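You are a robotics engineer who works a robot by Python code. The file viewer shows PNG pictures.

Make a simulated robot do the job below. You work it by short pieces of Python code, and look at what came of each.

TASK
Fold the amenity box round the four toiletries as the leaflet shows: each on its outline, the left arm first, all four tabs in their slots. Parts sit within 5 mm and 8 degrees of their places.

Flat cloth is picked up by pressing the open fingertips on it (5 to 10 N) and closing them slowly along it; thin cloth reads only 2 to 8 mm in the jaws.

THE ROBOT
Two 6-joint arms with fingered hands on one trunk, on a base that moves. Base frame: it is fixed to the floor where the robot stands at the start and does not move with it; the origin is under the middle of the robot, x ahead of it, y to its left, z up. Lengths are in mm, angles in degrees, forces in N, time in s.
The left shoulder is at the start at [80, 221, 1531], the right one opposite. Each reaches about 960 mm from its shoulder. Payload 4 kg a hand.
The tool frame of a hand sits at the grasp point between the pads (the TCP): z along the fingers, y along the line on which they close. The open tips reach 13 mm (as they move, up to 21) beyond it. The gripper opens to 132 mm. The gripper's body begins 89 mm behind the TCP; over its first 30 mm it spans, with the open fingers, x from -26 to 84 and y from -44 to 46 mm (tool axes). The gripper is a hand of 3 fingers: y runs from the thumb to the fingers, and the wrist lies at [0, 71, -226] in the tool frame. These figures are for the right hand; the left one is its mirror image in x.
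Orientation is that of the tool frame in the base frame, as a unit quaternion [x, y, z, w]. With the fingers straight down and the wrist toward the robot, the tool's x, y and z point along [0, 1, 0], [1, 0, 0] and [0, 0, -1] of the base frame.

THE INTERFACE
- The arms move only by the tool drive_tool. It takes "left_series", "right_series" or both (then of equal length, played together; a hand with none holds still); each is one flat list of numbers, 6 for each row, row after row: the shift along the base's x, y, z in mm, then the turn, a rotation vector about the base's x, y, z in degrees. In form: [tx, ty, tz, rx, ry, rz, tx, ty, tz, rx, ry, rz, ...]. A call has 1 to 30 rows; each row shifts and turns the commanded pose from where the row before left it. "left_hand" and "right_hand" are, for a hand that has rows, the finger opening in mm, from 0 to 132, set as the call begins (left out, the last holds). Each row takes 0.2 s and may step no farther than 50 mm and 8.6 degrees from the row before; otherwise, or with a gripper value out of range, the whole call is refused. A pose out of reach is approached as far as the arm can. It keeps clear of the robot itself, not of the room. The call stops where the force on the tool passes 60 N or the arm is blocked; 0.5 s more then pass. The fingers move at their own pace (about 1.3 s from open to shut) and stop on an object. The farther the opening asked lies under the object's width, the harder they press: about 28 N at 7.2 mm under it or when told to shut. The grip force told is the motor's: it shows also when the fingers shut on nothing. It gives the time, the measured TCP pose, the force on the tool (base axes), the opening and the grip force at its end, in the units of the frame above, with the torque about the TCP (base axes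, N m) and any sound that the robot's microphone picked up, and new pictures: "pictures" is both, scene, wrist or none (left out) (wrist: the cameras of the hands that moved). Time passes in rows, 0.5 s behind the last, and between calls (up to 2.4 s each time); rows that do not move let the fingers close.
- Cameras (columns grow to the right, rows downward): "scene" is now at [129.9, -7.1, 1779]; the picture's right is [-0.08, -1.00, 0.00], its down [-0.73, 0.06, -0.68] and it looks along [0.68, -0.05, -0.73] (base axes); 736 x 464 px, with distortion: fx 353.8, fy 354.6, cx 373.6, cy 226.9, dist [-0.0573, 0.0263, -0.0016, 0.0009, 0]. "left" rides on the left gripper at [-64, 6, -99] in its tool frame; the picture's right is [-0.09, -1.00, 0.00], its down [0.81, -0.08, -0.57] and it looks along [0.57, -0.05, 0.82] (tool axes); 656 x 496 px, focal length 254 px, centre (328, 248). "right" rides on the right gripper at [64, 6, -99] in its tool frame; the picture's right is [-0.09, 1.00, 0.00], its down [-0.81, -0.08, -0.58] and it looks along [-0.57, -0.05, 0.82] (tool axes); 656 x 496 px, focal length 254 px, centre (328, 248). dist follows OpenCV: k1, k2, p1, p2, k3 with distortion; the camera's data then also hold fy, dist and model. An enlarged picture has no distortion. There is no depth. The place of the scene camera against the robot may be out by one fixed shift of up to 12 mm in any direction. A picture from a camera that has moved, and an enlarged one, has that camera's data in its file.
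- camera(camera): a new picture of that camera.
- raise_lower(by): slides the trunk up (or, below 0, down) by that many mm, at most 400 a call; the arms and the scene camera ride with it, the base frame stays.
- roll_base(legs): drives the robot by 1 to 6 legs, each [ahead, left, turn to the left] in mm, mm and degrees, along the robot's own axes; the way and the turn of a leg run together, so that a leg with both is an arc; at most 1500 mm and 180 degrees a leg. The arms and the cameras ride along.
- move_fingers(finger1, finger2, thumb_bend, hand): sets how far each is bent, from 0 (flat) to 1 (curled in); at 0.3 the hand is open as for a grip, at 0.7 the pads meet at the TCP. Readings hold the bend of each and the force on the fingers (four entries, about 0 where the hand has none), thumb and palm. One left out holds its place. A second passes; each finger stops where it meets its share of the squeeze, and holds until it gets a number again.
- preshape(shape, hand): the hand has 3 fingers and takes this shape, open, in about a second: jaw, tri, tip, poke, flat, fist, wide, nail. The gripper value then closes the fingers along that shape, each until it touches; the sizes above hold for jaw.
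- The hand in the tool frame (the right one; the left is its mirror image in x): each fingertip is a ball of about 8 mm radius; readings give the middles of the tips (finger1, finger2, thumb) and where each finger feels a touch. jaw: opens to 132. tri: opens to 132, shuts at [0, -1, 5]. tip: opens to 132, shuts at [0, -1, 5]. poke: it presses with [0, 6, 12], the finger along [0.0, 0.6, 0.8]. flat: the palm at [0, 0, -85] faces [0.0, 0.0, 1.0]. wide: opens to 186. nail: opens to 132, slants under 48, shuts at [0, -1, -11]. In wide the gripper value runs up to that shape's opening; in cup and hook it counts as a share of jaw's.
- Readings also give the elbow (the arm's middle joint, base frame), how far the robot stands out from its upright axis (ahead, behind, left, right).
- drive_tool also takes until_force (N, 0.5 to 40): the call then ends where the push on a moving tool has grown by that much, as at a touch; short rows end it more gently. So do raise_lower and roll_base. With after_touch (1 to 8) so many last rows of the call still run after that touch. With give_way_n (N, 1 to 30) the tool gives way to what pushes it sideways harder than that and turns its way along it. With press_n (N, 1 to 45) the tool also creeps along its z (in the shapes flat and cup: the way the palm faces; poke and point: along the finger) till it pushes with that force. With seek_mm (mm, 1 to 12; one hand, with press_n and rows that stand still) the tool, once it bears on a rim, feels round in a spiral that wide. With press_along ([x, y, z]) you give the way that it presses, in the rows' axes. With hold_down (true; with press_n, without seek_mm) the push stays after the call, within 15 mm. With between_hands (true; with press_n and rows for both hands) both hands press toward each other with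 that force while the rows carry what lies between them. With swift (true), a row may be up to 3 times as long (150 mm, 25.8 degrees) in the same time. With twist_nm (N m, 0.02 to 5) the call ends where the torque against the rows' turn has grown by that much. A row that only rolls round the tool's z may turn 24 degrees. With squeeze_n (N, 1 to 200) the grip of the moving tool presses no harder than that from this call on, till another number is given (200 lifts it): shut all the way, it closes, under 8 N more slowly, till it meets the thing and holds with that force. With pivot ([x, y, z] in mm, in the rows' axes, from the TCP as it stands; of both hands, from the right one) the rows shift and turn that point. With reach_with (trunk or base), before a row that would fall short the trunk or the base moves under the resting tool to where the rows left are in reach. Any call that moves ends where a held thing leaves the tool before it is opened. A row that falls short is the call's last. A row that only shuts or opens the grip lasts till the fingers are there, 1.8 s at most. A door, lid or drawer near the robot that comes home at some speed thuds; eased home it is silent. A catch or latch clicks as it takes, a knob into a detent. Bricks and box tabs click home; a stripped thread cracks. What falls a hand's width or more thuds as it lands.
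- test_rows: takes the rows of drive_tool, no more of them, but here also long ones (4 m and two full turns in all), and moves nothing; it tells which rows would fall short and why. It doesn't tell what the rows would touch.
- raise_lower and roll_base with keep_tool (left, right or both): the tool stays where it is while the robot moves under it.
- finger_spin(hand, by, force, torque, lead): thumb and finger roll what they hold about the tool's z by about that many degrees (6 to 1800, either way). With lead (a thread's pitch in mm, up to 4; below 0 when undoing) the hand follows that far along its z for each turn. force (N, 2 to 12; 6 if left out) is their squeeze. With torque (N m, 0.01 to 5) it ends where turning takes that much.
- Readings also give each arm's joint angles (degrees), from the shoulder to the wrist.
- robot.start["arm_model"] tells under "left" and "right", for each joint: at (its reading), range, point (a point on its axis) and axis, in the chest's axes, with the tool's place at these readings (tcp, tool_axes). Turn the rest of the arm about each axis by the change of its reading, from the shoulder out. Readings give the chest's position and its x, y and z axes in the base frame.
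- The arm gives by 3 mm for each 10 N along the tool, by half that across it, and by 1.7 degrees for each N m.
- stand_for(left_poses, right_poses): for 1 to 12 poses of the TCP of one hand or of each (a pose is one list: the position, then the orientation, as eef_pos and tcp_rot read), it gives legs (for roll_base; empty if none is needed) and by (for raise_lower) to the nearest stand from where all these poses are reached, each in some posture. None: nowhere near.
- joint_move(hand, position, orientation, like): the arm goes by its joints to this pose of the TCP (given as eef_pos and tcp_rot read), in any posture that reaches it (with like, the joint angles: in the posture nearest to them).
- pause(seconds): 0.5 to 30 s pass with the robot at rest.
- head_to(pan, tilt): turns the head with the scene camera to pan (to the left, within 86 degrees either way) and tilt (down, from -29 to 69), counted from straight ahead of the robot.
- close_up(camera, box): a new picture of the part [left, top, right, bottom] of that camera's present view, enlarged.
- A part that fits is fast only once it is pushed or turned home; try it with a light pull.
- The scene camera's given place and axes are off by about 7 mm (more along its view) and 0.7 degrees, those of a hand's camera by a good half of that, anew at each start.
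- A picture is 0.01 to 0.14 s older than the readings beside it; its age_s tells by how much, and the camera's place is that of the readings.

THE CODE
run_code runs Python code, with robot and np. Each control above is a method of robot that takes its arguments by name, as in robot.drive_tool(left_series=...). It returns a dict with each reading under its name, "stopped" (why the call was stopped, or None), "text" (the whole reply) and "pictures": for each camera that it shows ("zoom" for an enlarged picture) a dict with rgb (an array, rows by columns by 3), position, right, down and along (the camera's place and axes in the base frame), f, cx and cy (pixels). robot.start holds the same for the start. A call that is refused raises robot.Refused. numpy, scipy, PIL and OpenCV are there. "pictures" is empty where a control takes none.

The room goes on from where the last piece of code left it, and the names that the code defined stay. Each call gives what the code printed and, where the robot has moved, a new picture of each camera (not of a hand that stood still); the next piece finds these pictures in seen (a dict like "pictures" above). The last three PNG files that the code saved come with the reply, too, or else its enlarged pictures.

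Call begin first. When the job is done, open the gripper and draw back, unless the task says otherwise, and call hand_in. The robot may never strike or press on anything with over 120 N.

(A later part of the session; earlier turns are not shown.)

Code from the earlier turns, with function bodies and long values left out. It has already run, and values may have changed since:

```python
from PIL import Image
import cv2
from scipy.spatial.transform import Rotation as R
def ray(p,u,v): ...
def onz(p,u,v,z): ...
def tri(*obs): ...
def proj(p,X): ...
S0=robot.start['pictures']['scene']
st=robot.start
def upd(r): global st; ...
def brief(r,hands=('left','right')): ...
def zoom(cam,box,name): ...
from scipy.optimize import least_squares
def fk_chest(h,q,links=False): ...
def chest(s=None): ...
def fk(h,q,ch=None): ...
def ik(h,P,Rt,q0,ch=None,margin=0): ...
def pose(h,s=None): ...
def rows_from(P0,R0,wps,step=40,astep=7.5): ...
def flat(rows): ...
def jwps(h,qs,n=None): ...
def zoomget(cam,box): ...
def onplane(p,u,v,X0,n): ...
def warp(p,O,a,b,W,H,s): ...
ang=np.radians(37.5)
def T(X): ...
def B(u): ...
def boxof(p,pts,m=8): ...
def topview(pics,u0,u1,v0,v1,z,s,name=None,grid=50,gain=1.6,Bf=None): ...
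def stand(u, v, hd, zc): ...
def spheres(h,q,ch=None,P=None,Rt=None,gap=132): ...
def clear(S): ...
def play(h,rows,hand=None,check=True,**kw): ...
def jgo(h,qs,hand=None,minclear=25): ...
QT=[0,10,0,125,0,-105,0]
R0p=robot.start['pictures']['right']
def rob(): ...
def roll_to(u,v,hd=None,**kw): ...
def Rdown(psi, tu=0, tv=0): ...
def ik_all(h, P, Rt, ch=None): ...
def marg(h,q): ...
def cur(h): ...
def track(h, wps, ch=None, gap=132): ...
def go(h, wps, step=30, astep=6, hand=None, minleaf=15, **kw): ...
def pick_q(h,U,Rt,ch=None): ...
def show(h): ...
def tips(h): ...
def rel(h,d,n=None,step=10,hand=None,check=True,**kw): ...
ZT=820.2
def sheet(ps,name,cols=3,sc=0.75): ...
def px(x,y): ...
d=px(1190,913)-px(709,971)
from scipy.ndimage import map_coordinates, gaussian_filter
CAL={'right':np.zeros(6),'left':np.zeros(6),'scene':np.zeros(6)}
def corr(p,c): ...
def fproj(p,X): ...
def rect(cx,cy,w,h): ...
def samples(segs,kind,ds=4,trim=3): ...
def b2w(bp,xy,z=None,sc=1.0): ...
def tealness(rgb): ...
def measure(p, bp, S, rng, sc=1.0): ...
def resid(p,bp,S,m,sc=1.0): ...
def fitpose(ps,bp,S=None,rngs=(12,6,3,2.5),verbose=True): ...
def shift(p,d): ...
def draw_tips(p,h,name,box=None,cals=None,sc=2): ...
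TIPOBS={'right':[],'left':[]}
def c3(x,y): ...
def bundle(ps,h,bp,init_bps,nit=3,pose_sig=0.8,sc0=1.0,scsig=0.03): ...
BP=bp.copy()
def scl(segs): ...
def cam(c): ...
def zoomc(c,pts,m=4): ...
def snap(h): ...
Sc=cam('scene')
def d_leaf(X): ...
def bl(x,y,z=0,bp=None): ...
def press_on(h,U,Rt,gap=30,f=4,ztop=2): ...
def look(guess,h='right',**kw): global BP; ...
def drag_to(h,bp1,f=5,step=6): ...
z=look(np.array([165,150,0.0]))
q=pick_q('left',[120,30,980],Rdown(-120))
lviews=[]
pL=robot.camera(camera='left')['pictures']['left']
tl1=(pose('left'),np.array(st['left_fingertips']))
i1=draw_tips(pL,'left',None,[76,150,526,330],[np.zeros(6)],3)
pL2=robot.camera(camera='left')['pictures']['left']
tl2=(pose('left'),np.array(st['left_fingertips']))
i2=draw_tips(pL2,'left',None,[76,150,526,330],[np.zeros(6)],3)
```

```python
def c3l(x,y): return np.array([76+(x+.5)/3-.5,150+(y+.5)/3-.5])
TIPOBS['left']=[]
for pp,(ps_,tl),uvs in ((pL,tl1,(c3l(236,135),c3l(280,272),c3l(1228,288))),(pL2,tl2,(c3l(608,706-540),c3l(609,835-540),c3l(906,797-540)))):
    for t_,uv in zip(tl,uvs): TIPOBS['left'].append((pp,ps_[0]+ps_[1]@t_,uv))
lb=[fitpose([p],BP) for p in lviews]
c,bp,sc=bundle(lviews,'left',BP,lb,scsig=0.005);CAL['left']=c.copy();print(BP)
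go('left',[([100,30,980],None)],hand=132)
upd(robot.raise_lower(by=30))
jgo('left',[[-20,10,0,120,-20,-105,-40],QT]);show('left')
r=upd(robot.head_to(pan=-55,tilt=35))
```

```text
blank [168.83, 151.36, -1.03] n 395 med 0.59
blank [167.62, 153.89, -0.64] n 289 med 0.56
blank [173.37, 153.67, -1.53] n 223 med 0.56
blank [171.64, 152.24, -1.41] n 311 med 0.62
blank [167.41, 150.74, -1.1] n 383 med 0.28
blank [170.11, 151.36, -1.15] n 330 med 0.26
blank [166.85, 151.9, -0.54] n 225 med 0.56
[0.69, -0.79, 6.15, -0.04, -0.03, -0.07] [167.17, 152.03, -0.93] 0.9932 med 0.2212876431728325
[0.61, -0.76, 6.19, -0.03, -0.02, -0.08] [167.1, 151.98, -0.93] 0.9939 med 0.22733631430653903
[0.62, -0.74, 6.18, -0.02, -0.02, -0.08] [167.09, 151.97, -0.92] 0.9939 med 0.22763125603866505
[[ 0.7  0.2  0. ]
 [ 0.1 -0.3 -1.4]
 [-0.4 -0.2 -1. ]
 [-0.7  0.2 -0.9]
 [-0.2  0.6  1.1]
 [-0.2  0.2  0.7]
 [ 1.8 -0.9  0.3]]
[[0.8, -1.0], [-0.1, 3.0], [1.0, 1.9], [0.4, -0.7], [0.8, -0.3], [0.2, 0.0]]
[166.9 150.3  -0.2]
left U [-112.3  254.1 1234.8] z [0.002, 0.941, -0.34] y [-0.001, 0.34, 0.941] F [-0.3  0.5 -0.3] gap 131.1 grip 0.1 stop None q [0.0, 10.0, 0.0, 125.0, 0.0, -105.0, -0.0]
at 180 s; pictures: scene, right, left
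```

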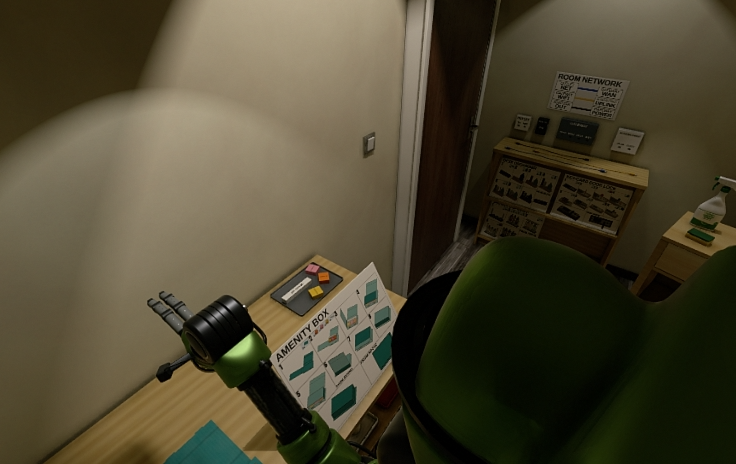

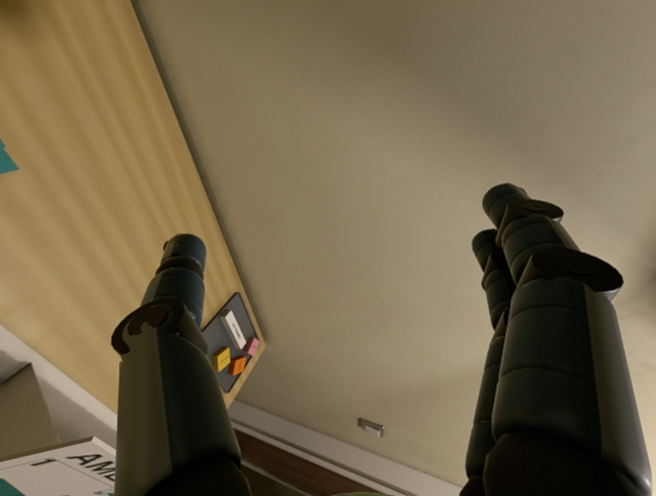

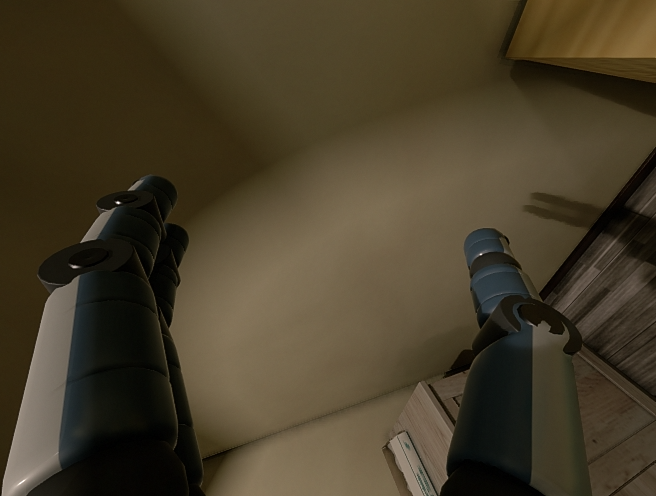

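```python
print('nightstand',T(onz(d,453,103,0)) if isinstance(d,dict) else None)
print('nightstand',T(onz(S0,668,288,0)),T(onz(S0,735,330,0)))
print('bin',T(onz(R0p,265,325,0)),'desk',T(onz(R0p,0,265,0)),T(onz(R0p,318,378,0)))
print('door frame',T(onz(S0,465,200,0)),T(onz(S0,530,170,0)))
zt=None
for (u,v,hd,zc) in ((1420,170,90,1470),(1420,100,80,1470)):
    ch=stand(u,v,hd,zc)
    for U in ([850,420,840],[930,440,840],[935,510,840],[815,485,840]):
        out=[]
        for psi in range(-180,180,30):
            q=pick_q('right',U,Rdown(psi),ch)
            if q is not None:
                c_=clear(spheres('right',q,ch,gap=70));out.append((psi,int(marg('right',q)),c_['wall']))
        print((u,v,hd),U,out)
```

```text
nightstand None
nightstand [2120.2 -690.5    0. ] [ 2098.  -1037.5     0. ]
bin [ 1190.9 -1267.4     0. ] desk [ -102.2 -1929.1     0. ] [ 1901.1 -1472.6     0. ]
door frame [1815.5  624.1    0. ] [2500.5  493.1    0. ]
(1420, 170, 90) [850, 420, 840] [(-180, 25, 84), (-150, 42, 91), (-120, 29, 73), (-60, 38, 58), (-30, 38, 32), (0, 21, 22), (30, 7, 32), (60, 0, 58), (120, 1, 107), (150, 10, 91)]
(1420, 170, 90) [930, 440, 840] [(-180, 22, 64), (-150, 41, 71), (-120, 25, 53), (-90, 2, 41), (-60, 42, 38), (-30, 32, 12), (0, 14, 2), (30, 0, 12), (150, 6, 71)]
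(1420, 170, 90) [935, 510, 840] [(-180, 29, -6), (-150, 47, 1), (-120, 12, -17), (-90, 16, -29), (-60, 45, -32), (-30, 27, -58), (0, 9, -68), (150, 11, 1)]
(1420, 170, 90) [815, 485, 840] [(-180, 32, 19), (-150, 49, 26), (-120, 21, 8), (-90, 7, -4), (-60, 47, -7), (-30, 37, -33), (0, 22, -43), (30, 13, -33), (120, 13, 42), (150, 18, 26)]
(1420, 100, 80) [850, 420, 840] [(-180, 32, 84), (-150, 49, 91), (-120, 22, 73), (-90, 6, 61), (-60, 46, 58), (-30, 38, 32), (0, 23, 22), (30, 14, 32), (120, 15, 107), (150, 19, 91)]
(1420, 100, 80) [930, 440, 840] [(-180, 29, 64), (-150, 47, 71), (-120, 15, 53), (-90, 12, 41), (-60, 48, 38), (-30, 30, 12), (0, 13, 2), (30, 1, 12), (120, 0, 87), (150, 12, 71)]
(1420, 100, 80) [935, 510, 840] [(-180, 35, -6), (-150, 43, 1), (-120, 3, -17), (-90, 23, -29), (-60, 44, -32), (-30, 26, -58), (0, 11, -68), (30, 0, -58), (120, 4, 17), (150, 18, 1)]
(1420, 100, 80) [815, 485, 840] [(-180, 36, 19), (-150, 51, 26), (-120, 15, 8), (-90, 16, -4), (-60, 51, -7), (-30, 36, -33)]
at 180 s; pictures: none, as the robot has not moved
```

```python
upd(robot.head_to(pan=0,tilt=52))
def route(pts):
    x,y,h0=st['robot x, y, heading'];p=np.array([x,y,0]);legs=[]
    for u,v,hd in pts:
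        h1=hd+np.degrees(ang)
        if abs(h1-h0)>1.0: legs.append([0,0,float(h1-h0)]);h0=h1
        d_=B([u,v,0])-p;a=np.radians(h0)
        if np.linalg.norm(d_)>4: legs.append([float(d_[0]*np.cos(a)+d_[1]*np.sin(a)),float(-d_[0]*np.sin(a)+d_[1]*np.cos(a)),0])
        p=B([u,v,0])
    r=upd(robot.roll_base(legs=legs));print('roll',r['stopped'],np.round(rob(),1));return r
r=route([(110,-480,0),(1480,-480,0)])
r=route([(1480,-480,90),(1480,130,90)])
```

```text
roll None [1472.3 -520.1   -3.2]
roll None [1460.1  134.5   91.6]
at 198 s; pictures: scene, right, left
```

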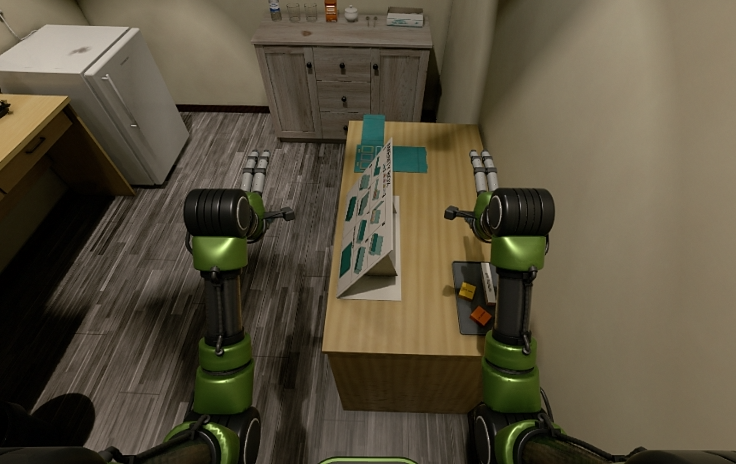

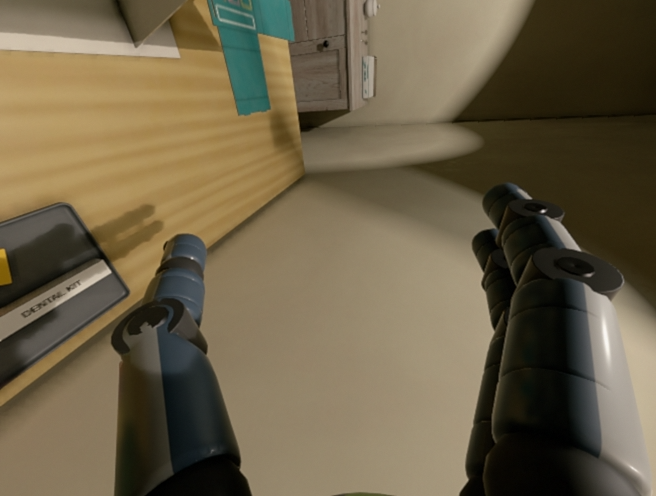

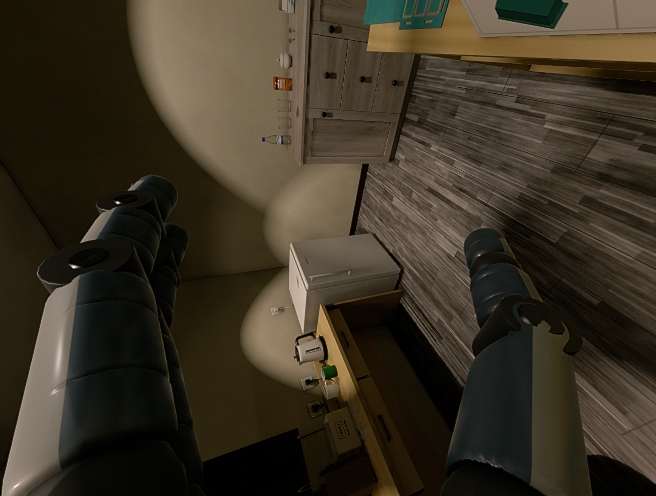

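```python
upd(robot.raise_lower(by=-40))
q=pick_q('right',[950,290,980],Rdown(-165));print(q)
jgo('right',[[-3,10,0,120,0,-100,0],q]);show('right')
Sc=cam('scene');zs1=zoomc('scene',[B([u,v,ZT+z_]) for u in (720,980) for v in (370,600) for z_ in (0,25)])
W1=snap('right')
_=topview([Sc,zs1],690,1040,340,630,ZT+26,3.5,'a.png',grid=20)
Image.fromarray(np.clip(zs1['rgb']*1.6,0,255).astype(np.uint8)).save('b.png')
```

```text
[ -16.3    8.7    0.   101.4  -42.2 -107.2 -101.1]
{'leaf': 2, 'wall': 149, 'table': 168}
Traceback (most recent call last):
  File "code42", line 4, in <module>
    jgo('right',[[-3,10,0,120,0,-100,0],q]);show('right')
    ~~~^^^^^^^^^^^^^^^^^^^^^^^^^^^^^^^^^^^^
  File "code14", line 21, in jgo
    if min(worst.values())<minclear: print(worst);raise RuntimeError('clear')
                                                  ^^^^^^^^^^^^^^^^^^^^^^^^^^^
RuntimeError: clear
at 199 s; pictures: scene, right, left
```

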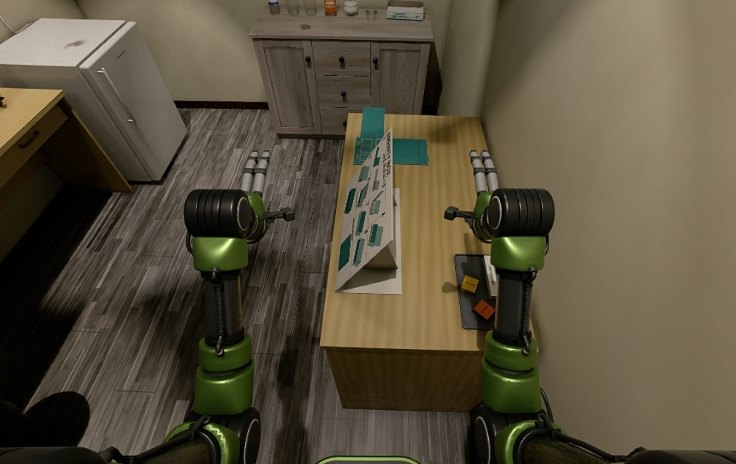

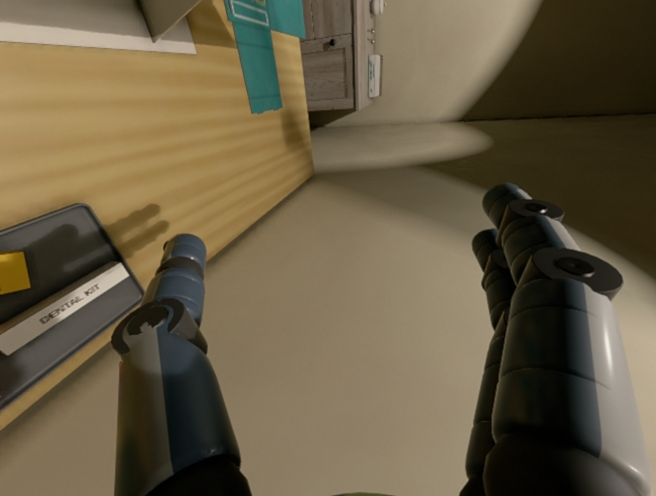

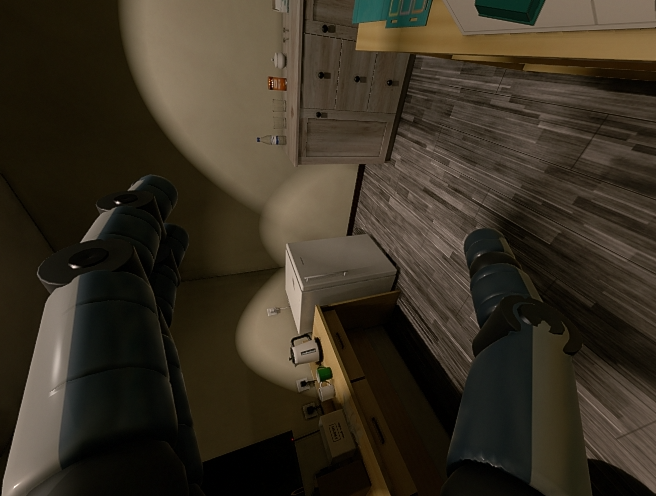

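```python
q=pick_q('right',[960,385,970],Rdown(-165));print(q)
jgo('right',[[0,8,0,118,-10,-105,-30],q]);show('right')
Sc=cam('scene');zs1=zoomc('scene',[B([u,v,ZT+z_]) for u in (720,980) for v in (370,600) for z_ in (0,25)])
W1=snap('right')
_=topview([W1],690,1040,340,630,ZT+26,3.5,'a.png',grid=20)
Image.fromarray(np.clip(zs1['rgb']*1.6,0,255).astype(np.uint8)).save('b.png')
```

```text
[  -3.6    4.     0.   105.5  -39.9  -98.9 -109.9]
right U [954.6 384.8 967.7] z [0.002, -0.003, -1.0] y [0.26, -0.966, 0.004] F [-0.7 -0.7  0.1] gap 132.0 grip 0.0 stop None q [-4.0, 4.0, 0.0, 105.0, -40.0, -99.0, -110.0]
at 204 s; pictures: scene, right, a.png, b.png
```

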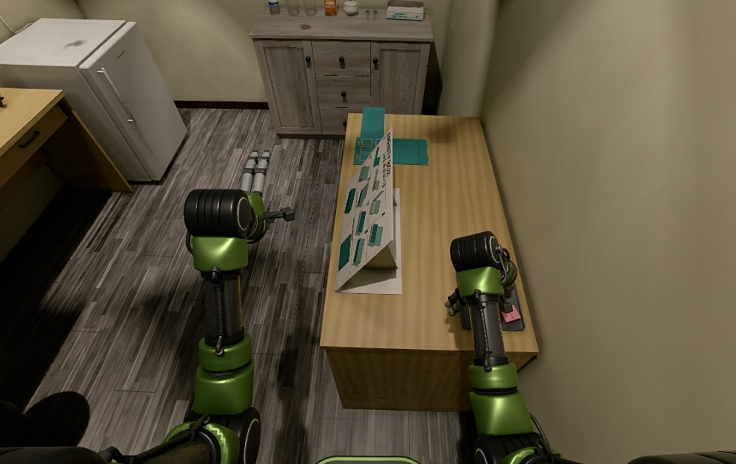

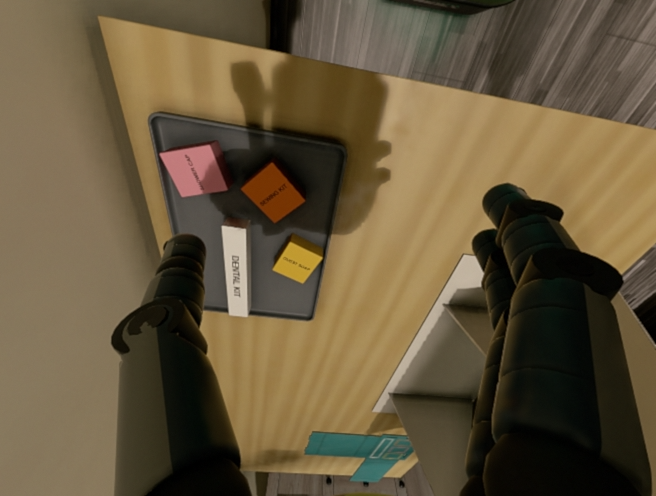

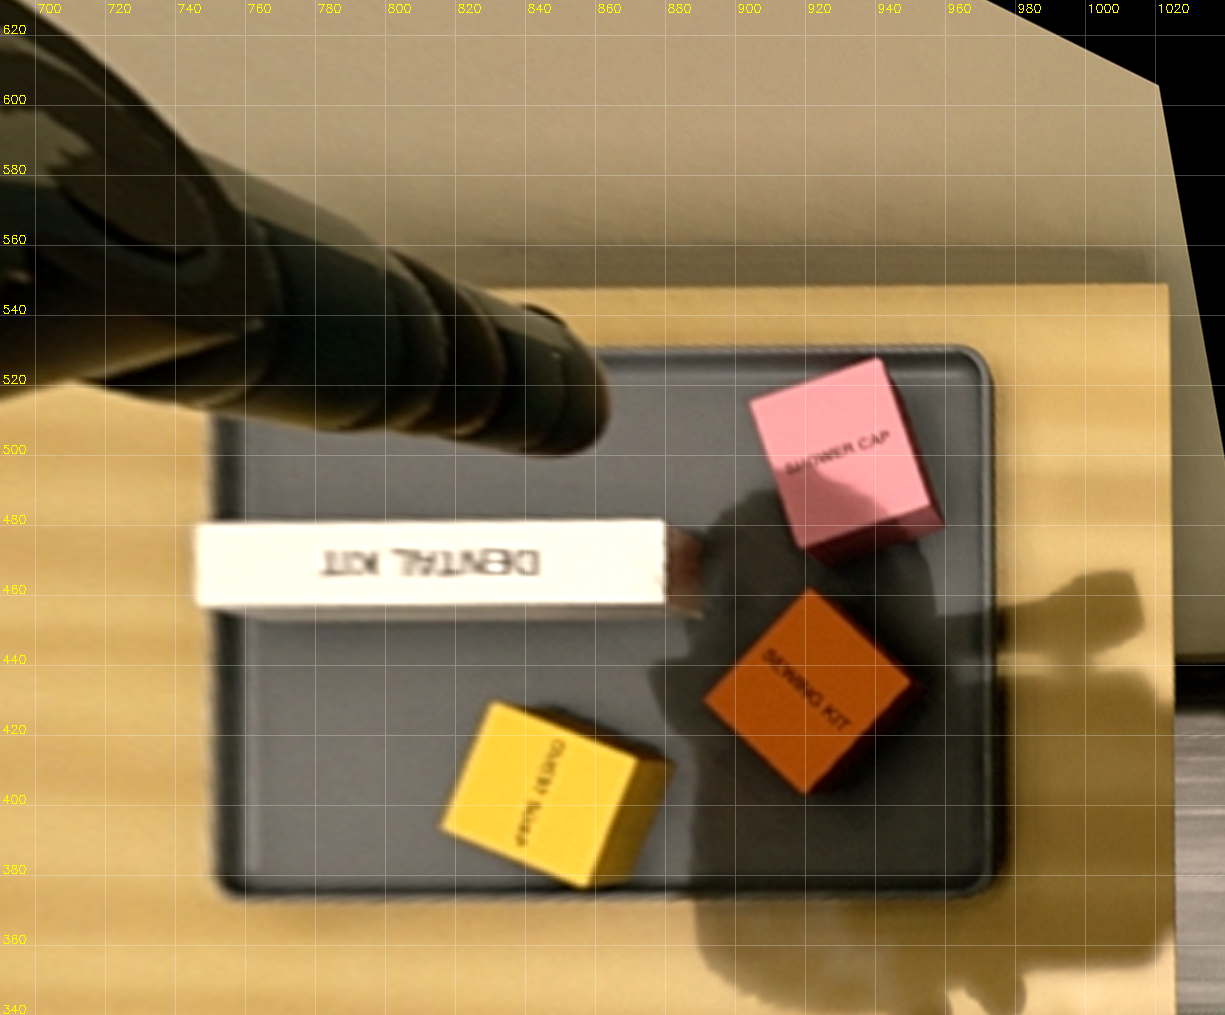

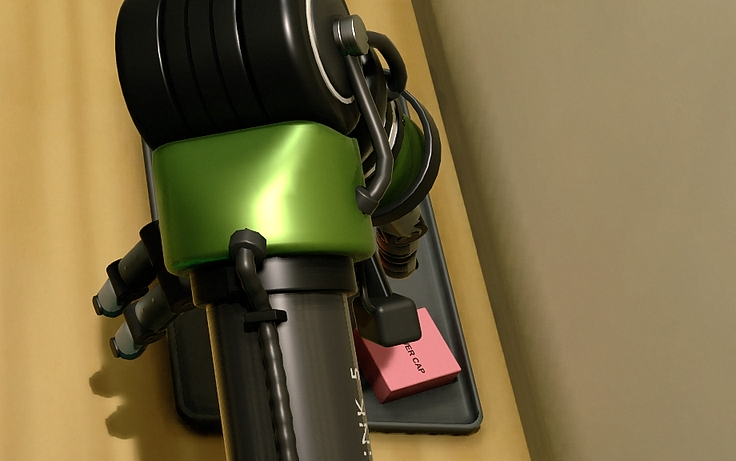

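```python
print('wall',T(onz(W1,291,20,0)),T(onz(W1,290,50,0)),T(onz(W1,271,20,80)))
go('right',[([900,410,930],Rdown(165,-5,0))]);W2=snap('right');show('right')
go('right',[([860,400,940],Rdown(-170,0,10))]);W3=snap('right');show('right')
def box_pts(it,S):
    c_,s_=np.cos(np.radians(it[2])),np.sin(np.radians(it[2]))
    x=S[:,0]*it[4]/2+S[:,5]*S[:,2];y=S[:,1]*it[5]/2+S[:,5]*S[:,3]
    return B(np.stack([it[0]+c_*x-s_*y,it[1]+s_*x+c_*y,np.full(len(S),it[3])],1))
SB=np.array([(*(np.array(n)+t*np.array([-n[1],n[0]])),*n,0,0) for n in ((1,0),(-1,0),(0,1),(0,-1)) for t in np.linspace(-.8,.8,13)],float)
def isfinger(rgb): return rgb.max(-1)<38
def box_meas(p,it,rng):
    img=gaussian_filter(p['rgb'].astype(np.float32),(0.7,0.7,0));ts=np.arange(-rng,rng+.01,.2);out=[];Hh,Ww=img.shape[:2]
    for i,s in enumerate(SB):
        S=np.repeat(s[None],len(ts),0);S[:,5]=ts;uv=fproj(p,box_pts(it,S))
        if uv.min()<2 or uv[:,0].max()>Ww-3 or uv[:,1].max()>Hh-3: continue
        col=np.stack([map_coordinates(img[...,k],[uv[:,1],uv[:,0]],order=1) for k in range(3)],1)
        if col[0].max()<55: continue
        g=np.linalg.norm(np.gradient(np.sqrt(col+1),axis=0),axis=1);g=gaussian_filter(g,1.5)
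        pk=[k for k in range(2,len(g)-2) if g[k]>=g[k-1] and g[k]>g[k+1] and g[k]>0.45*g.max() and g[k]>0.08]
        if pk: out.append((i,*uv[pk[0]]))
    return np.array(out).reshape(-1,3)
def box_res(p,it,m):
    S=SB[m[:,0].astype(int)].copy();Wd=box_pts(it,S);a_=fproj(p,Wd);S2=S.copy();S2[:,0]+=-S[:,3]*.05;S2[:,1]+=S[:,2]*.05
    d_=fproj(p,box_pts(it,S2))-a_;d_/=np.linalg.norm(d_,axis=1)[:,None];e=m[:,1:]-a_
    return (e[:,0]*d_[:,1]-e[:,1]*d_[:,0])*np.linalg.norm(Wd-p['position'],axis=1)/p['f']
def fitbox(ps,it,free=(0,1,2),rngs=(5,3,2),name=''):
    it=np.array(it,float);free=list(free)
    for rng in rngs:
        ms=[box_meas(p,it,rng) for p in ps];it0=it.copy()
        def f(x):
            j=it.copy();j[free]=x;return np.concatenate([box_res(p,j,m) for p,m in zip(ps,ms) if len(m)]+[(x-it0[free])*0.02])
        s=least_squares(f,it[free],loss='cauchy',f_scale=0.5);it[free]=s.x
    print(name,np.round(it,1).tolist(),'n',len(s.fun),'med %.2f'%np.median(np.abs(s.fun)));return it
IT=dict(pink=[930,500.5,19,846,38.5,44.5],orange=[920.5,432.5,-43,846,38.5,44.5],yellow=[844,403,-112,846,38.5,44.5],white=[813,469.3,180,846,134,24])
for k in IT: IT[k]=fitbox([W1,W2,W3],IT[k],free=range(6),name=k)
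def drawbox(p,its,name=None,sc=2,img=None):
    if img is None: img=cv2.resize(np.clip(p['rgb']*1.6,0,255).astype(np.uint8),None,fx=sc,fy=sc,interpolation=cv2.INTER_CUBIC)
    C4=np.array([(1,1,0,0,0,0),(1,-1,0,0,0,0),(-1,-1,0,0,0,0),(-1,1,0,0,0,0)],float)
    for it in its: cv2.polylines(img,[np.round((fproj(p,box_pts(it,C4))+.5)*sc-.5).astype(np.int32)],True,(0,255,0),1)
    if name: Image.fromarray(img).save(name)
    return img
Image.fromarray(np.hstack([drawbox(p,IT.values(),sc=1.3) for p in (W2,W3)])).save('a.png')
```

```text
wall [1130.3  529.1    0. ] [1055.3  525.6    0. ] [1111.9  576.7   80. ]
right U [900.9 410.7 927.4] z [-0.092, 0.005, -0.996] y [-0.263, -0.965, 0.02] F [ 0.8 -0.1 -0.9] gap 132.0 grip 0.1 stop None q [0.0, 14.0, 0.0, 86.0, -40.0, -104.0, -80.0]
right U [858.5 398.4 942.6] z [0.001, 0.174, -0.985] y [0.178, -0.969, -0.171] F [-0.7  0.3  0.6] gap 132.0 grip 0.1 stop None q [-6.0, 19.0, 0.0, 78.0, -50.0, -94.0, -99.0]
pink [927.7, 503.5, 18.7, 841.7, 40.5, 45.4] n 141 med 0.19
orange [918.4, 433.7, -43.1, 844.7, 39.6, 44.8] n 151 med 0.36
yellow [841.8, 403.9, -112.2, 846.1, 40.2, 44.8] n 140 med 0.13
white [810.9, 469.6, 180.4, 846.0, 133.7, 23.9] n 151 med 0.19
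at 208 s; pictures: scene, right, a.png
```

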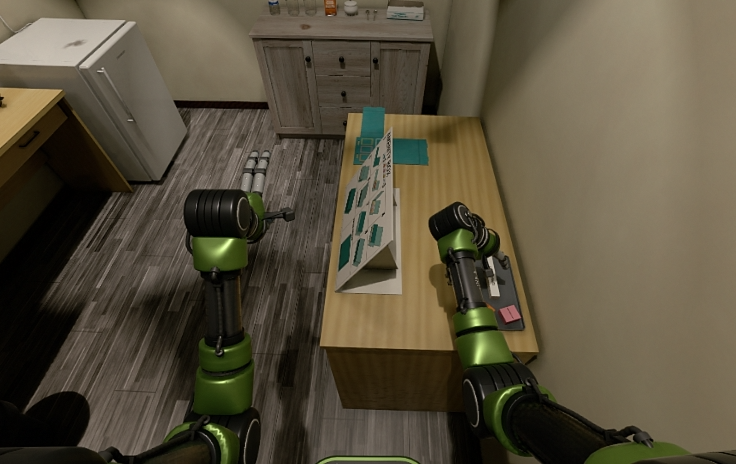

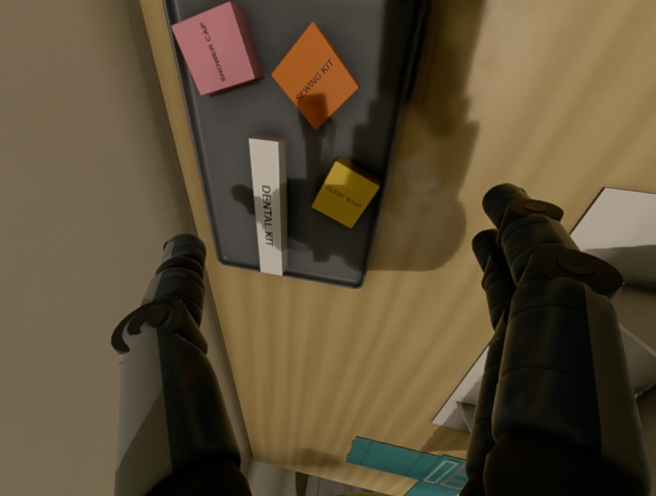

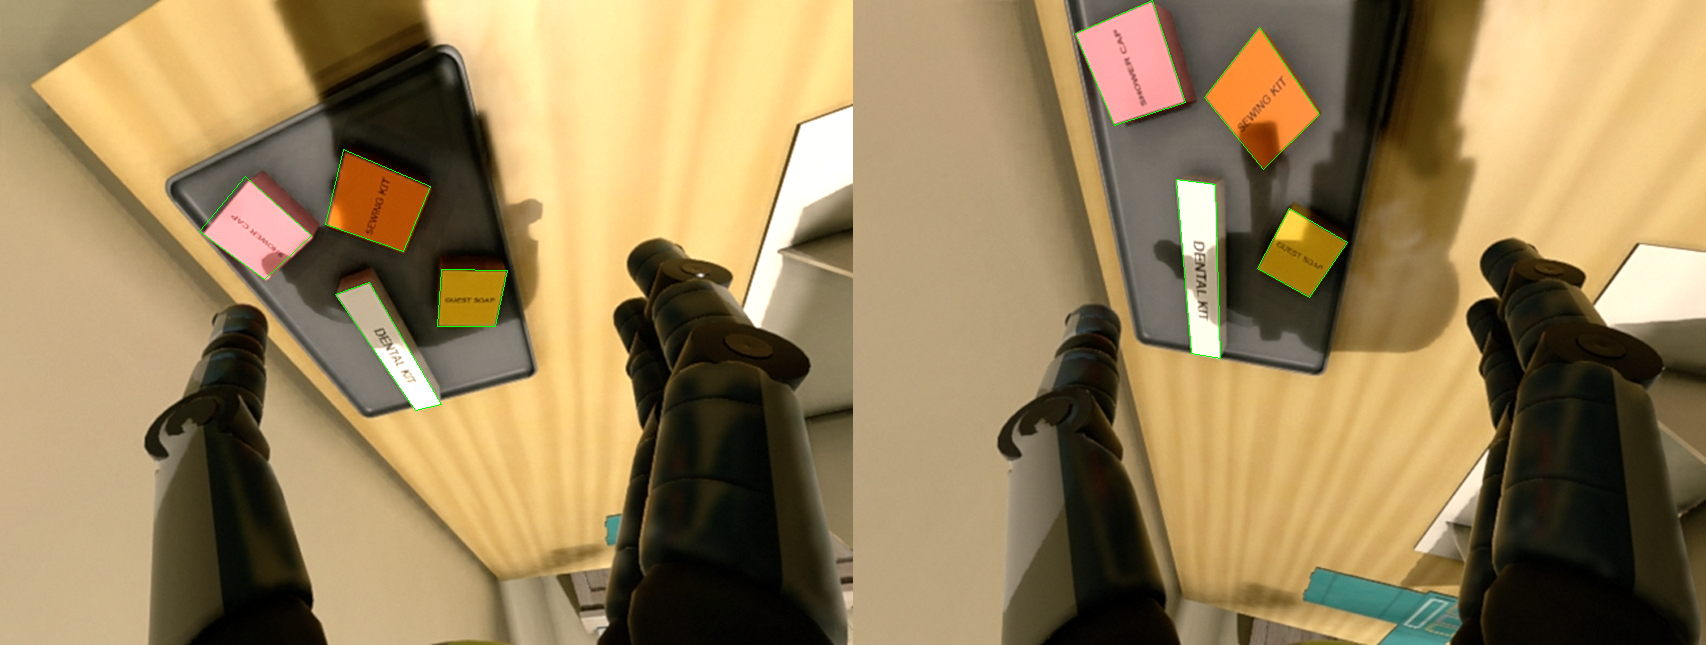

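```python
for k in ('pink','orange','yellow'):
    IT[k][3:]=[846,39.6,44.6];IT[k]=fitbox([W1,W2,W3],IT[k],name=k)
for k,psi in (('orange',137),('pink',199),('yellow',-112),('white',180)):
    for z_ in (900,841):
        q=pick_q('right',[*IT[k][:2],z_],Rdown(psi));print(k,z_,None if q is None else (q.round(),marg('right',q).round(),clear(spheres('right',q,gap=60))))
def fine(h,U,Rt=None,tol=0.7,n=3,**kw):
    for i in range(n):
        Uc,Rc=cur(h);da=0 if Rt is None else np.degrees(R.from_matrix(Rt@Rc.T).magnitude())
        if np.linalg.norm(Uc-np.array(U))<tol and da<0.4: break
        P0,R0=pose(h);play(h,rows_from(P0,R0,[(B(U),R0 if Rt is None else Rt)],10,3),**kw)
    return st
```

```text
pink [927.7, 500.6, 18.4, 846.0, 39.6, 44.6] n 132 med 0.47
orange [918.5, 433.3, -43.2, 846.0, 39.6, 44.6] n 141 med 0.27
yellow [841.7, 403.9, -112.2, 846.0, 39.6, 44.6] n 136 med 0.28
orange 900 None
orange 841 (array([   5.,   22.,    0.,   60.,  -31., -107.,  -53.]), np.float64(8.0), {'leaf': 133, 'wall': 85, 'table': 29})
pink 900 (array([  12.,    8.,    0.,   89.,  -35.,  -77., -118.]), np.float64(38.0), {'leaf': 203, 'wall': 9, 'table': 88})
pink 841 (array([  12.,    8.,    0.,   79.,  -37.,  -69., -112.]), np.float64(46.0), {'leaf': 196, 'wall': 9, 'table': 29})
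yellow 900 (array([   4.,   14.,    0.,   82.,  -15.,  -58., -157.]), np.float64(15.0), {'leaf': 140, 'wall': 84, 'table': 88})
yellow 841 (array([   4.,   15.,    0.,   70.,  -17.,  -48., -154.]), np.float64(18.0), {'leaf': 132, 'wall': 84, 'table': 29})
white 900 (array([  6.,  31.,   0.,  54., -40., -84., -91.]), np.float64(31.0), {'leaf': 158, 'wall': 37, 'table': 88})
white 841 (array([  6.,  36.,   0.,  36., -42., -74., -82.]), np.float64(34.0), {'leaf': 150, 'wall': 37, 'table': 29})
at 208 s; pictures: none, as the robot has not moved
```

```python
upd(robot.raise_lower(by=30))
k='orange';Rg=Rdown(IT[k][2]+180)
go('right',[([900,420,910],Rdown(160)),([*IT[k][:2],875],Rg)],hand=62);fine('right',[*IT[k][:2],872],Rg);show('right')
W=snap('right');it=fitbox([W],IT[k],name=k);drawbox(W,[it],'a.png');print(tips('right'))
```

```text
right U [917.4 433.4 872.6] z [-0.0, 0.002, -1.0] y [-0.681, -0.732, -0.001] F [ 0.  -0.3 -0.1] gap 61.7 grip 0.0 stop None q [5.0, 21.0, 0.0, 62.0, -32.0, -108.0, -54.0]
orange [918.3, 434.5, -43.3, 846.0, 39.6, 44.6] n 55 med 0.12
[[900.3 398.1 867.4]
 [882.3 412.7 867.3]
 [944.9 462.3 868.2]]
at 214 s; pictures: scene, right, left, a.png
```

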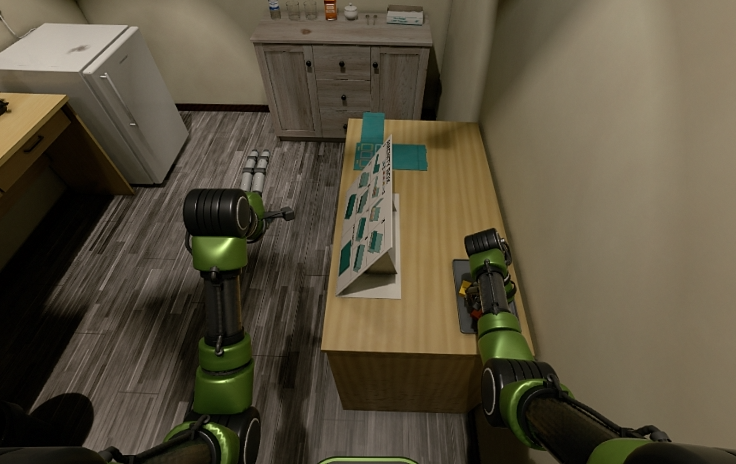

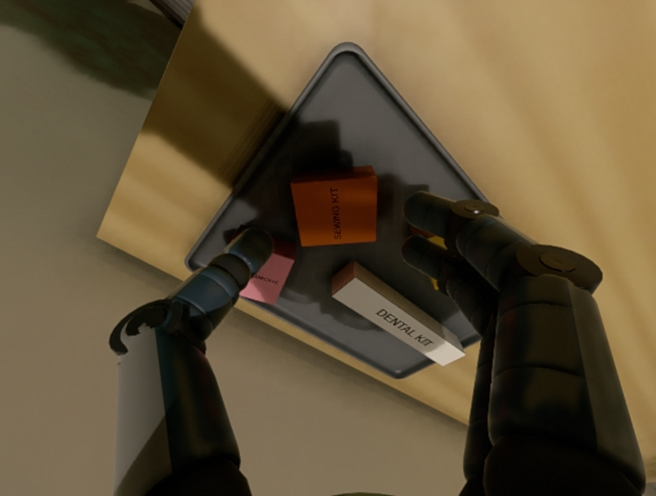

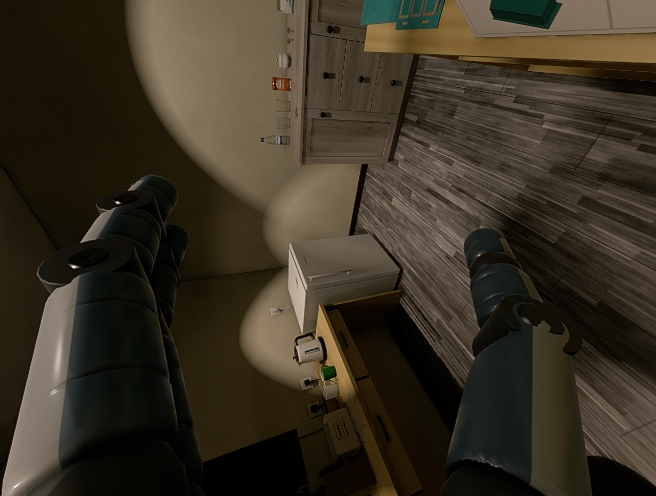

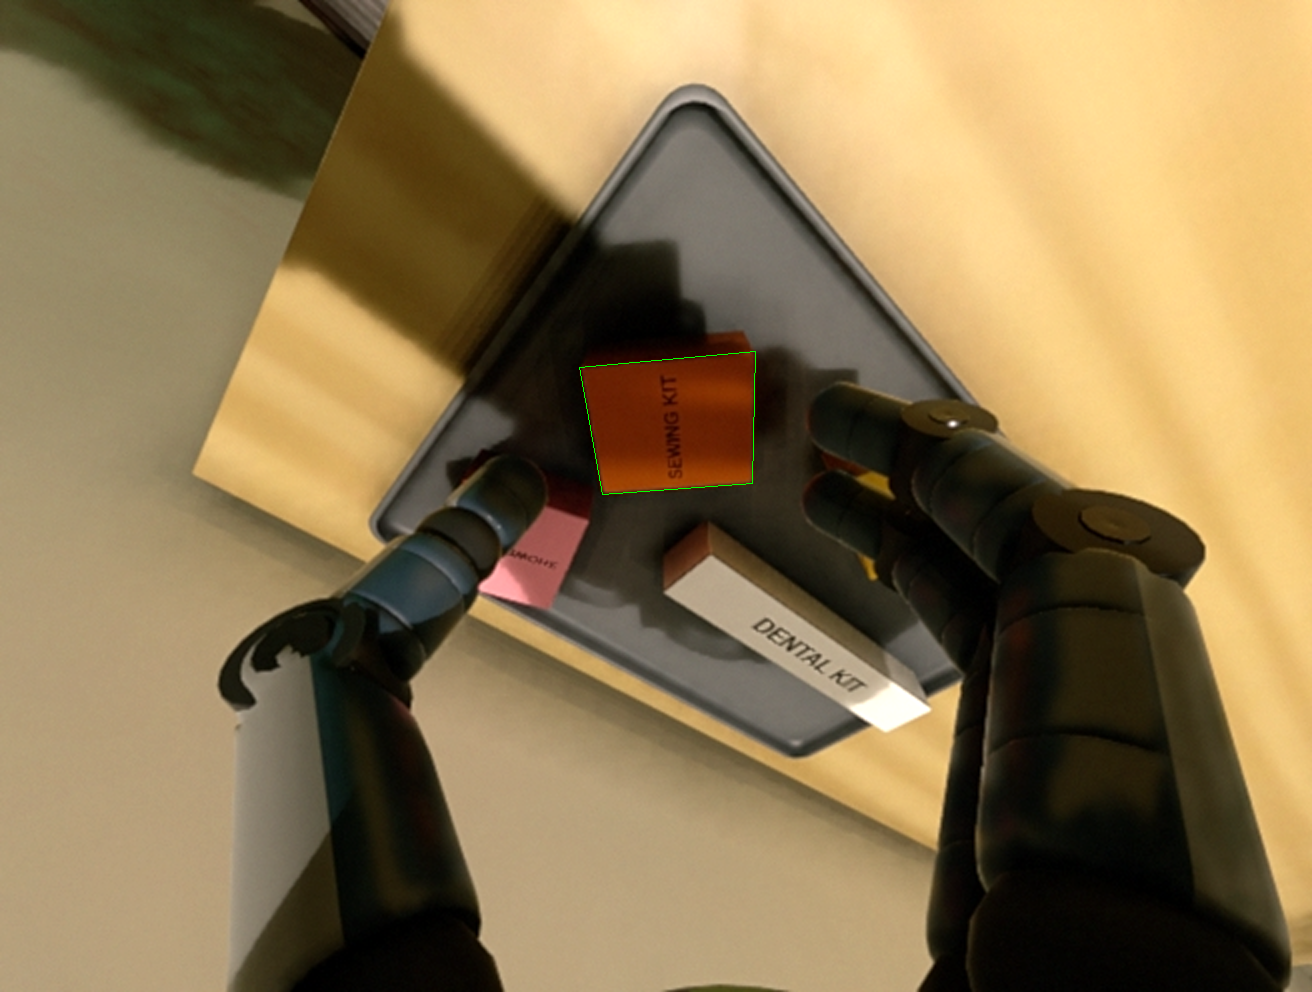

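```python
IT[k]=it
def grab(k,Rg,gap,zg=841.5,sq=10):
    U=[*IT[k][:2],856+8]
    go('right',[(U,Rg)],hand=gap);fine('right',U,Rg)
    Uc,_=cur('right')
    r=rel('right',[0,0,zg-Uc[2]],step=3,until_force=3);show('right')
    if r['stopped']: return False
    fine('right',[*IT[k][:2],zg],Rg,n=1)
    r=play('right',[[0]*6]*8,hand=0,squeeze_n=sq);show('right');print(r['right_finger forces'],r.get('right_touch'),r['right_fingertips'])
    return True
if grab(k,Rg,55):
    Wg=snap('right');itg=fitbox([Wg],IT[k],name='gripped')
    rel('right',[0,0,45],step=8);show('right')
    W=snap('right');drawbox(W,[itg+[0,0,0,45,0,0]],'a.png')
```

```text
right U [916.8 435.1 840.3] z [-0.0, 0.004, -1.0] y [-0.681, -0.732, -0.003] F [ 0.3 -0.1 -0.4] gap 54.5 grip 0.0 stop None q [5.0, 23.0, 0.0, 53.0, -30.0, -102.0, -50.0]
right U [917.9 436.3 839.4] z [-0.002, -0.006, -1.0] y [-0.69, -0.723, 0.005] F [-0.8 -0.2  0.5] gap 41.7 grip 10.2 stop None q [5.0, 23.0, 0.0, 54.0, -30.0, -103.0, -50.0]
[4.5, 4.6, 0.0, 0.0, 9.1, 0.0] [[12.1, 22.1, 4.3], [-10.8, 21.2, 4.8], [0.3, -22.1, 3.9]] [[11.5, 28.3, 5.1], [-12.0, 27.3, 4.9], [0.2, -29.3, 3.4]]
gripped [918.4, 434.5, -43.4, 846.0, 39.6, 44.6] n 47 med 0.16
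right U [918.2 436.  885.3] z [-0.002, -0.006, -1.0] y [-0.69, -0.723, 0.005] F [ 0.3  0.  -0.7] gap 41.7 grip 9.8 stop None q [5.0, 20.0, 0.0, 66.0, -32.0, -111.0, -55.0]
at 224 s; pictures: scene, right, a.png
```

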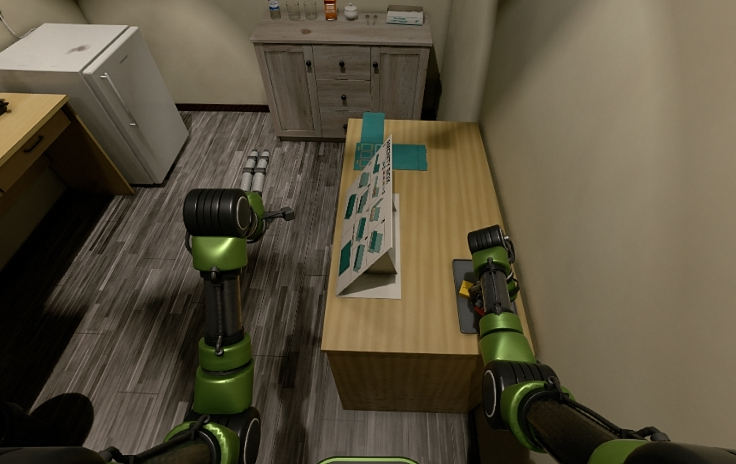

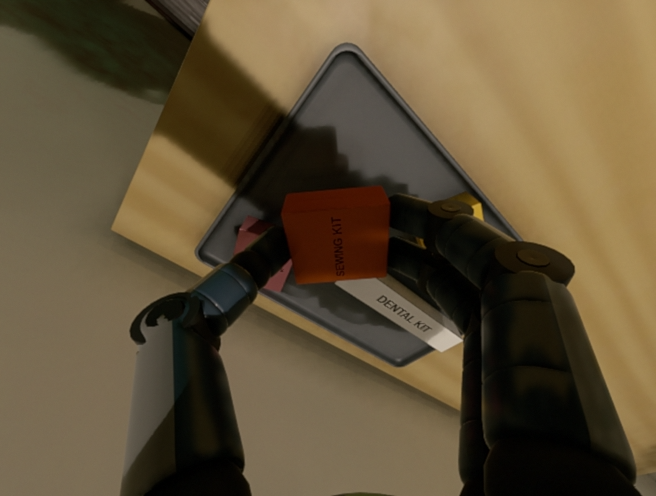

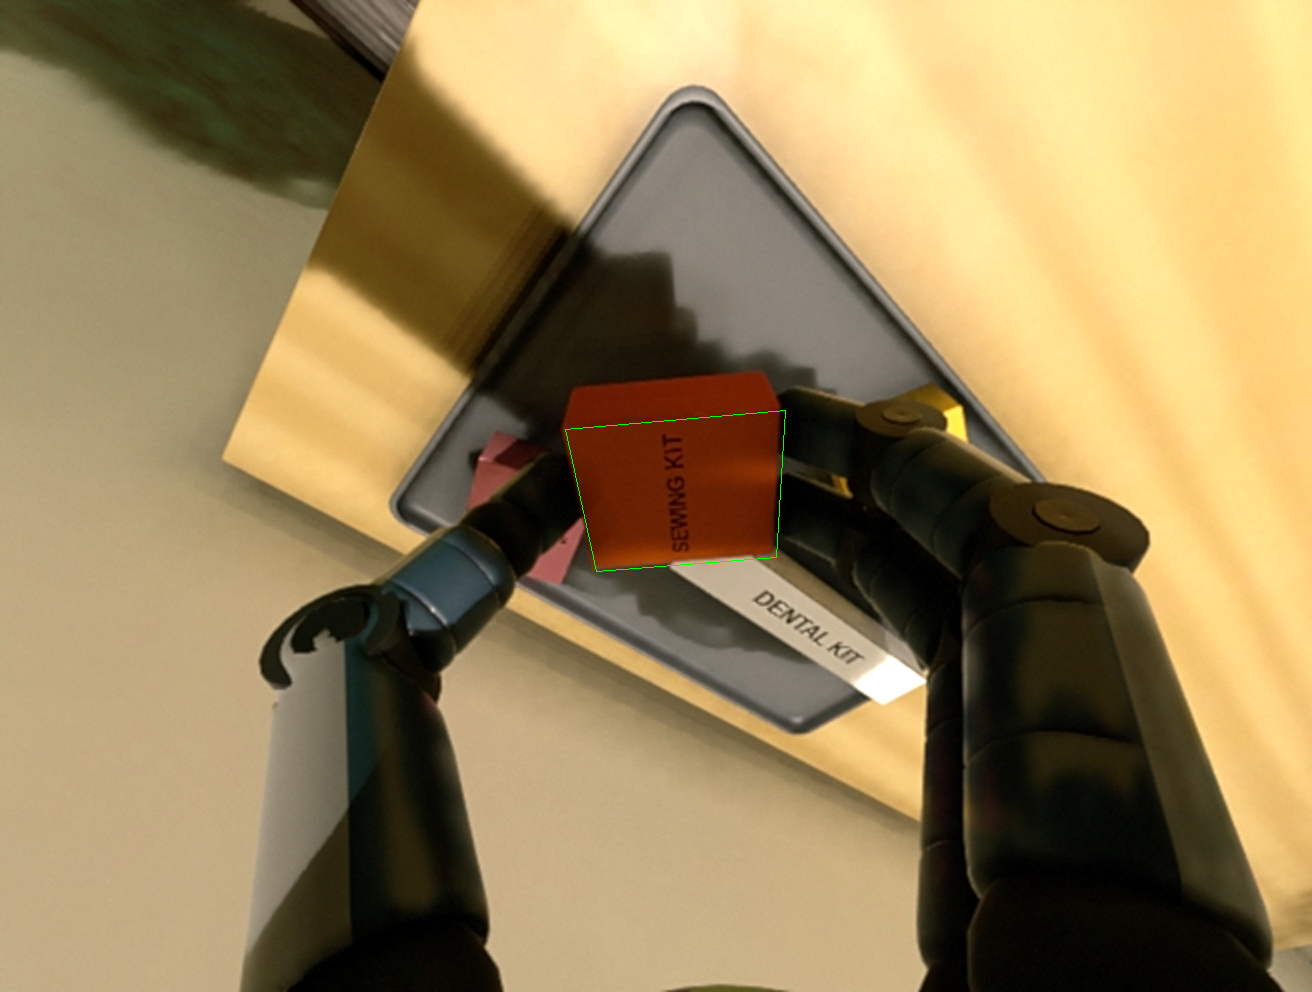

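```python
go('right',[([930,400,930],Rdown(165)),([960,385,970],Rdown(-165))])
jgo('right',[[0,8,0,118,-10,-105,-30],QT]);show('right')
for (u,v,zc) in ((260,-400,1500),(260,-450,1500),(150,-450,1500),(200,-430,1530),(100,-480,1530),(100,-500,1500)):
    ch=stand(u,v,0,zc);out=[]
    for U in ([292,80,840],[292,80,880],[196,80,840],[196,80,880],[244,140,840],[244,140,880]):
        for psi in (180,0):
            q=pick_q('right',U,Rdown(psi),ch)
            out.append('%d:%s'%(psi,'--' if q is None else '%d/%d'%(marg('right',q),clear(spheres('right',q,ch,gap=60))['leaf'])))
    print((u,v,zc),' '.join(out))
```

```text
right U [ 814.7  338.  1225.3] z [-0.941, -0.026, -0.338] y [-0.337, -0.015, 0.941] F [-0.3  0.8 -0.8] gap 41.7 grip 9.9 stop None q [0.0, 10.0, 0.0, 126.0, -0.0, -105.0, -0.0]
(260, -400, 1500) 180:30/61 0:-- 180:27/68 0:-- 180:43/156 0:8/179 180:39/159 0:-- 180:33/107 0:-- 180:30/107 0:2/134
(260, -450, 1500) 180:27/61 0:6/92 180:23/68 0:-- 180:40/156 0:-- 180:36/159 0:8/190 180:32/107 0:-- 180:28/107 0:--
(150, -450, 1500) 180:7/61 0:-- 180:6/68 0:-- 180:24/156 0:5/187 180:21/159 0:-- 180:14/107 0:-- 180:12/107 0:5/142
(200, -430, 1530) 180:20/61 0:6/92 180:17/68 0:-- 180:36/156 0:14/187 180:32/159 0:3/190 180:26/107 0:-- 180:22/107 0:--
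(100, -480, 1530) 180:-- 0:-- 180:-- 0:1/95 180:17/156 0:-- 180:14/159 0:5/190 180:6/107 0:-- 180:4/107 0:--
(100, -500, 1500) 180:-- 0:12/92 180:-- 0:-- 180:14/156 0:-- 180:12/159 0:1/190 180:5/107 0:-- 180:3/107 0:--
at 231 s; pictures: scene, right
```

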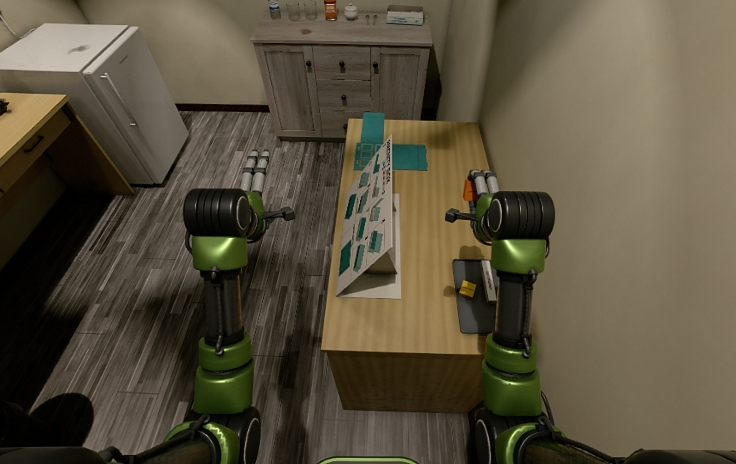

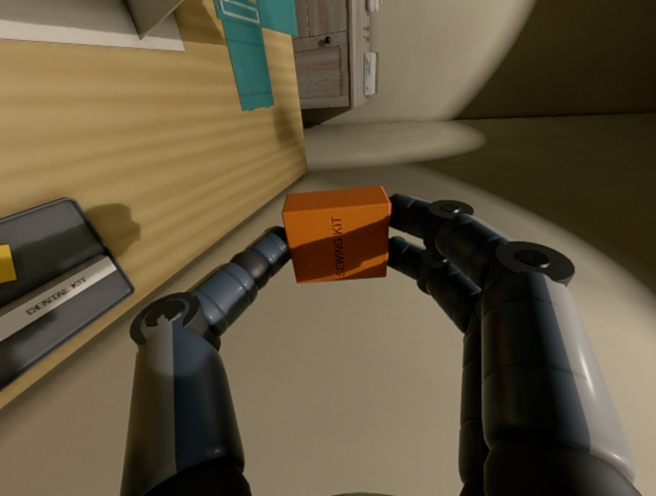

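```python
def to_front(u=260,v=-420):
    assert min(clear(spheres(h,st[h+'_joint angles']))['leaf'] for h in ('left','right'))>60 and st['chest position'][2]>1505
    route([(1490,-520,90)]);route([(1490,-520,0)]);route([(900,-520,0)]);route([(u,-500,0)]);return route([(u,v,0)])
def to_side(u=1460,v=135):
    assert st['chest position'][2]>1505 and min(cur(h)[0][2] for h in ('left','right'))>1200
    route([(rob()[0],-510,0),(850,-520,0)]);route([(1490,-520,0)]);route([(1490,-520,90)]);route([(1490,0,90)]);return route([(u,v,90)])
r=to_front();z=look(BP)
```

```text
roll None [1485.1 -513.3   89.1]
roll None [1492.9 -520.4    1.7]
roll None [ 901.5 -521.2    0.7]
roll None [ 269.5 -498.6    0.6]
roll None [ 259.  -422.6    0.5]
blank [165.61, 148.48, -0.22] n 424 med 0.22
at 251 s; pictures: scene, right, left, 337_zoom.png
```

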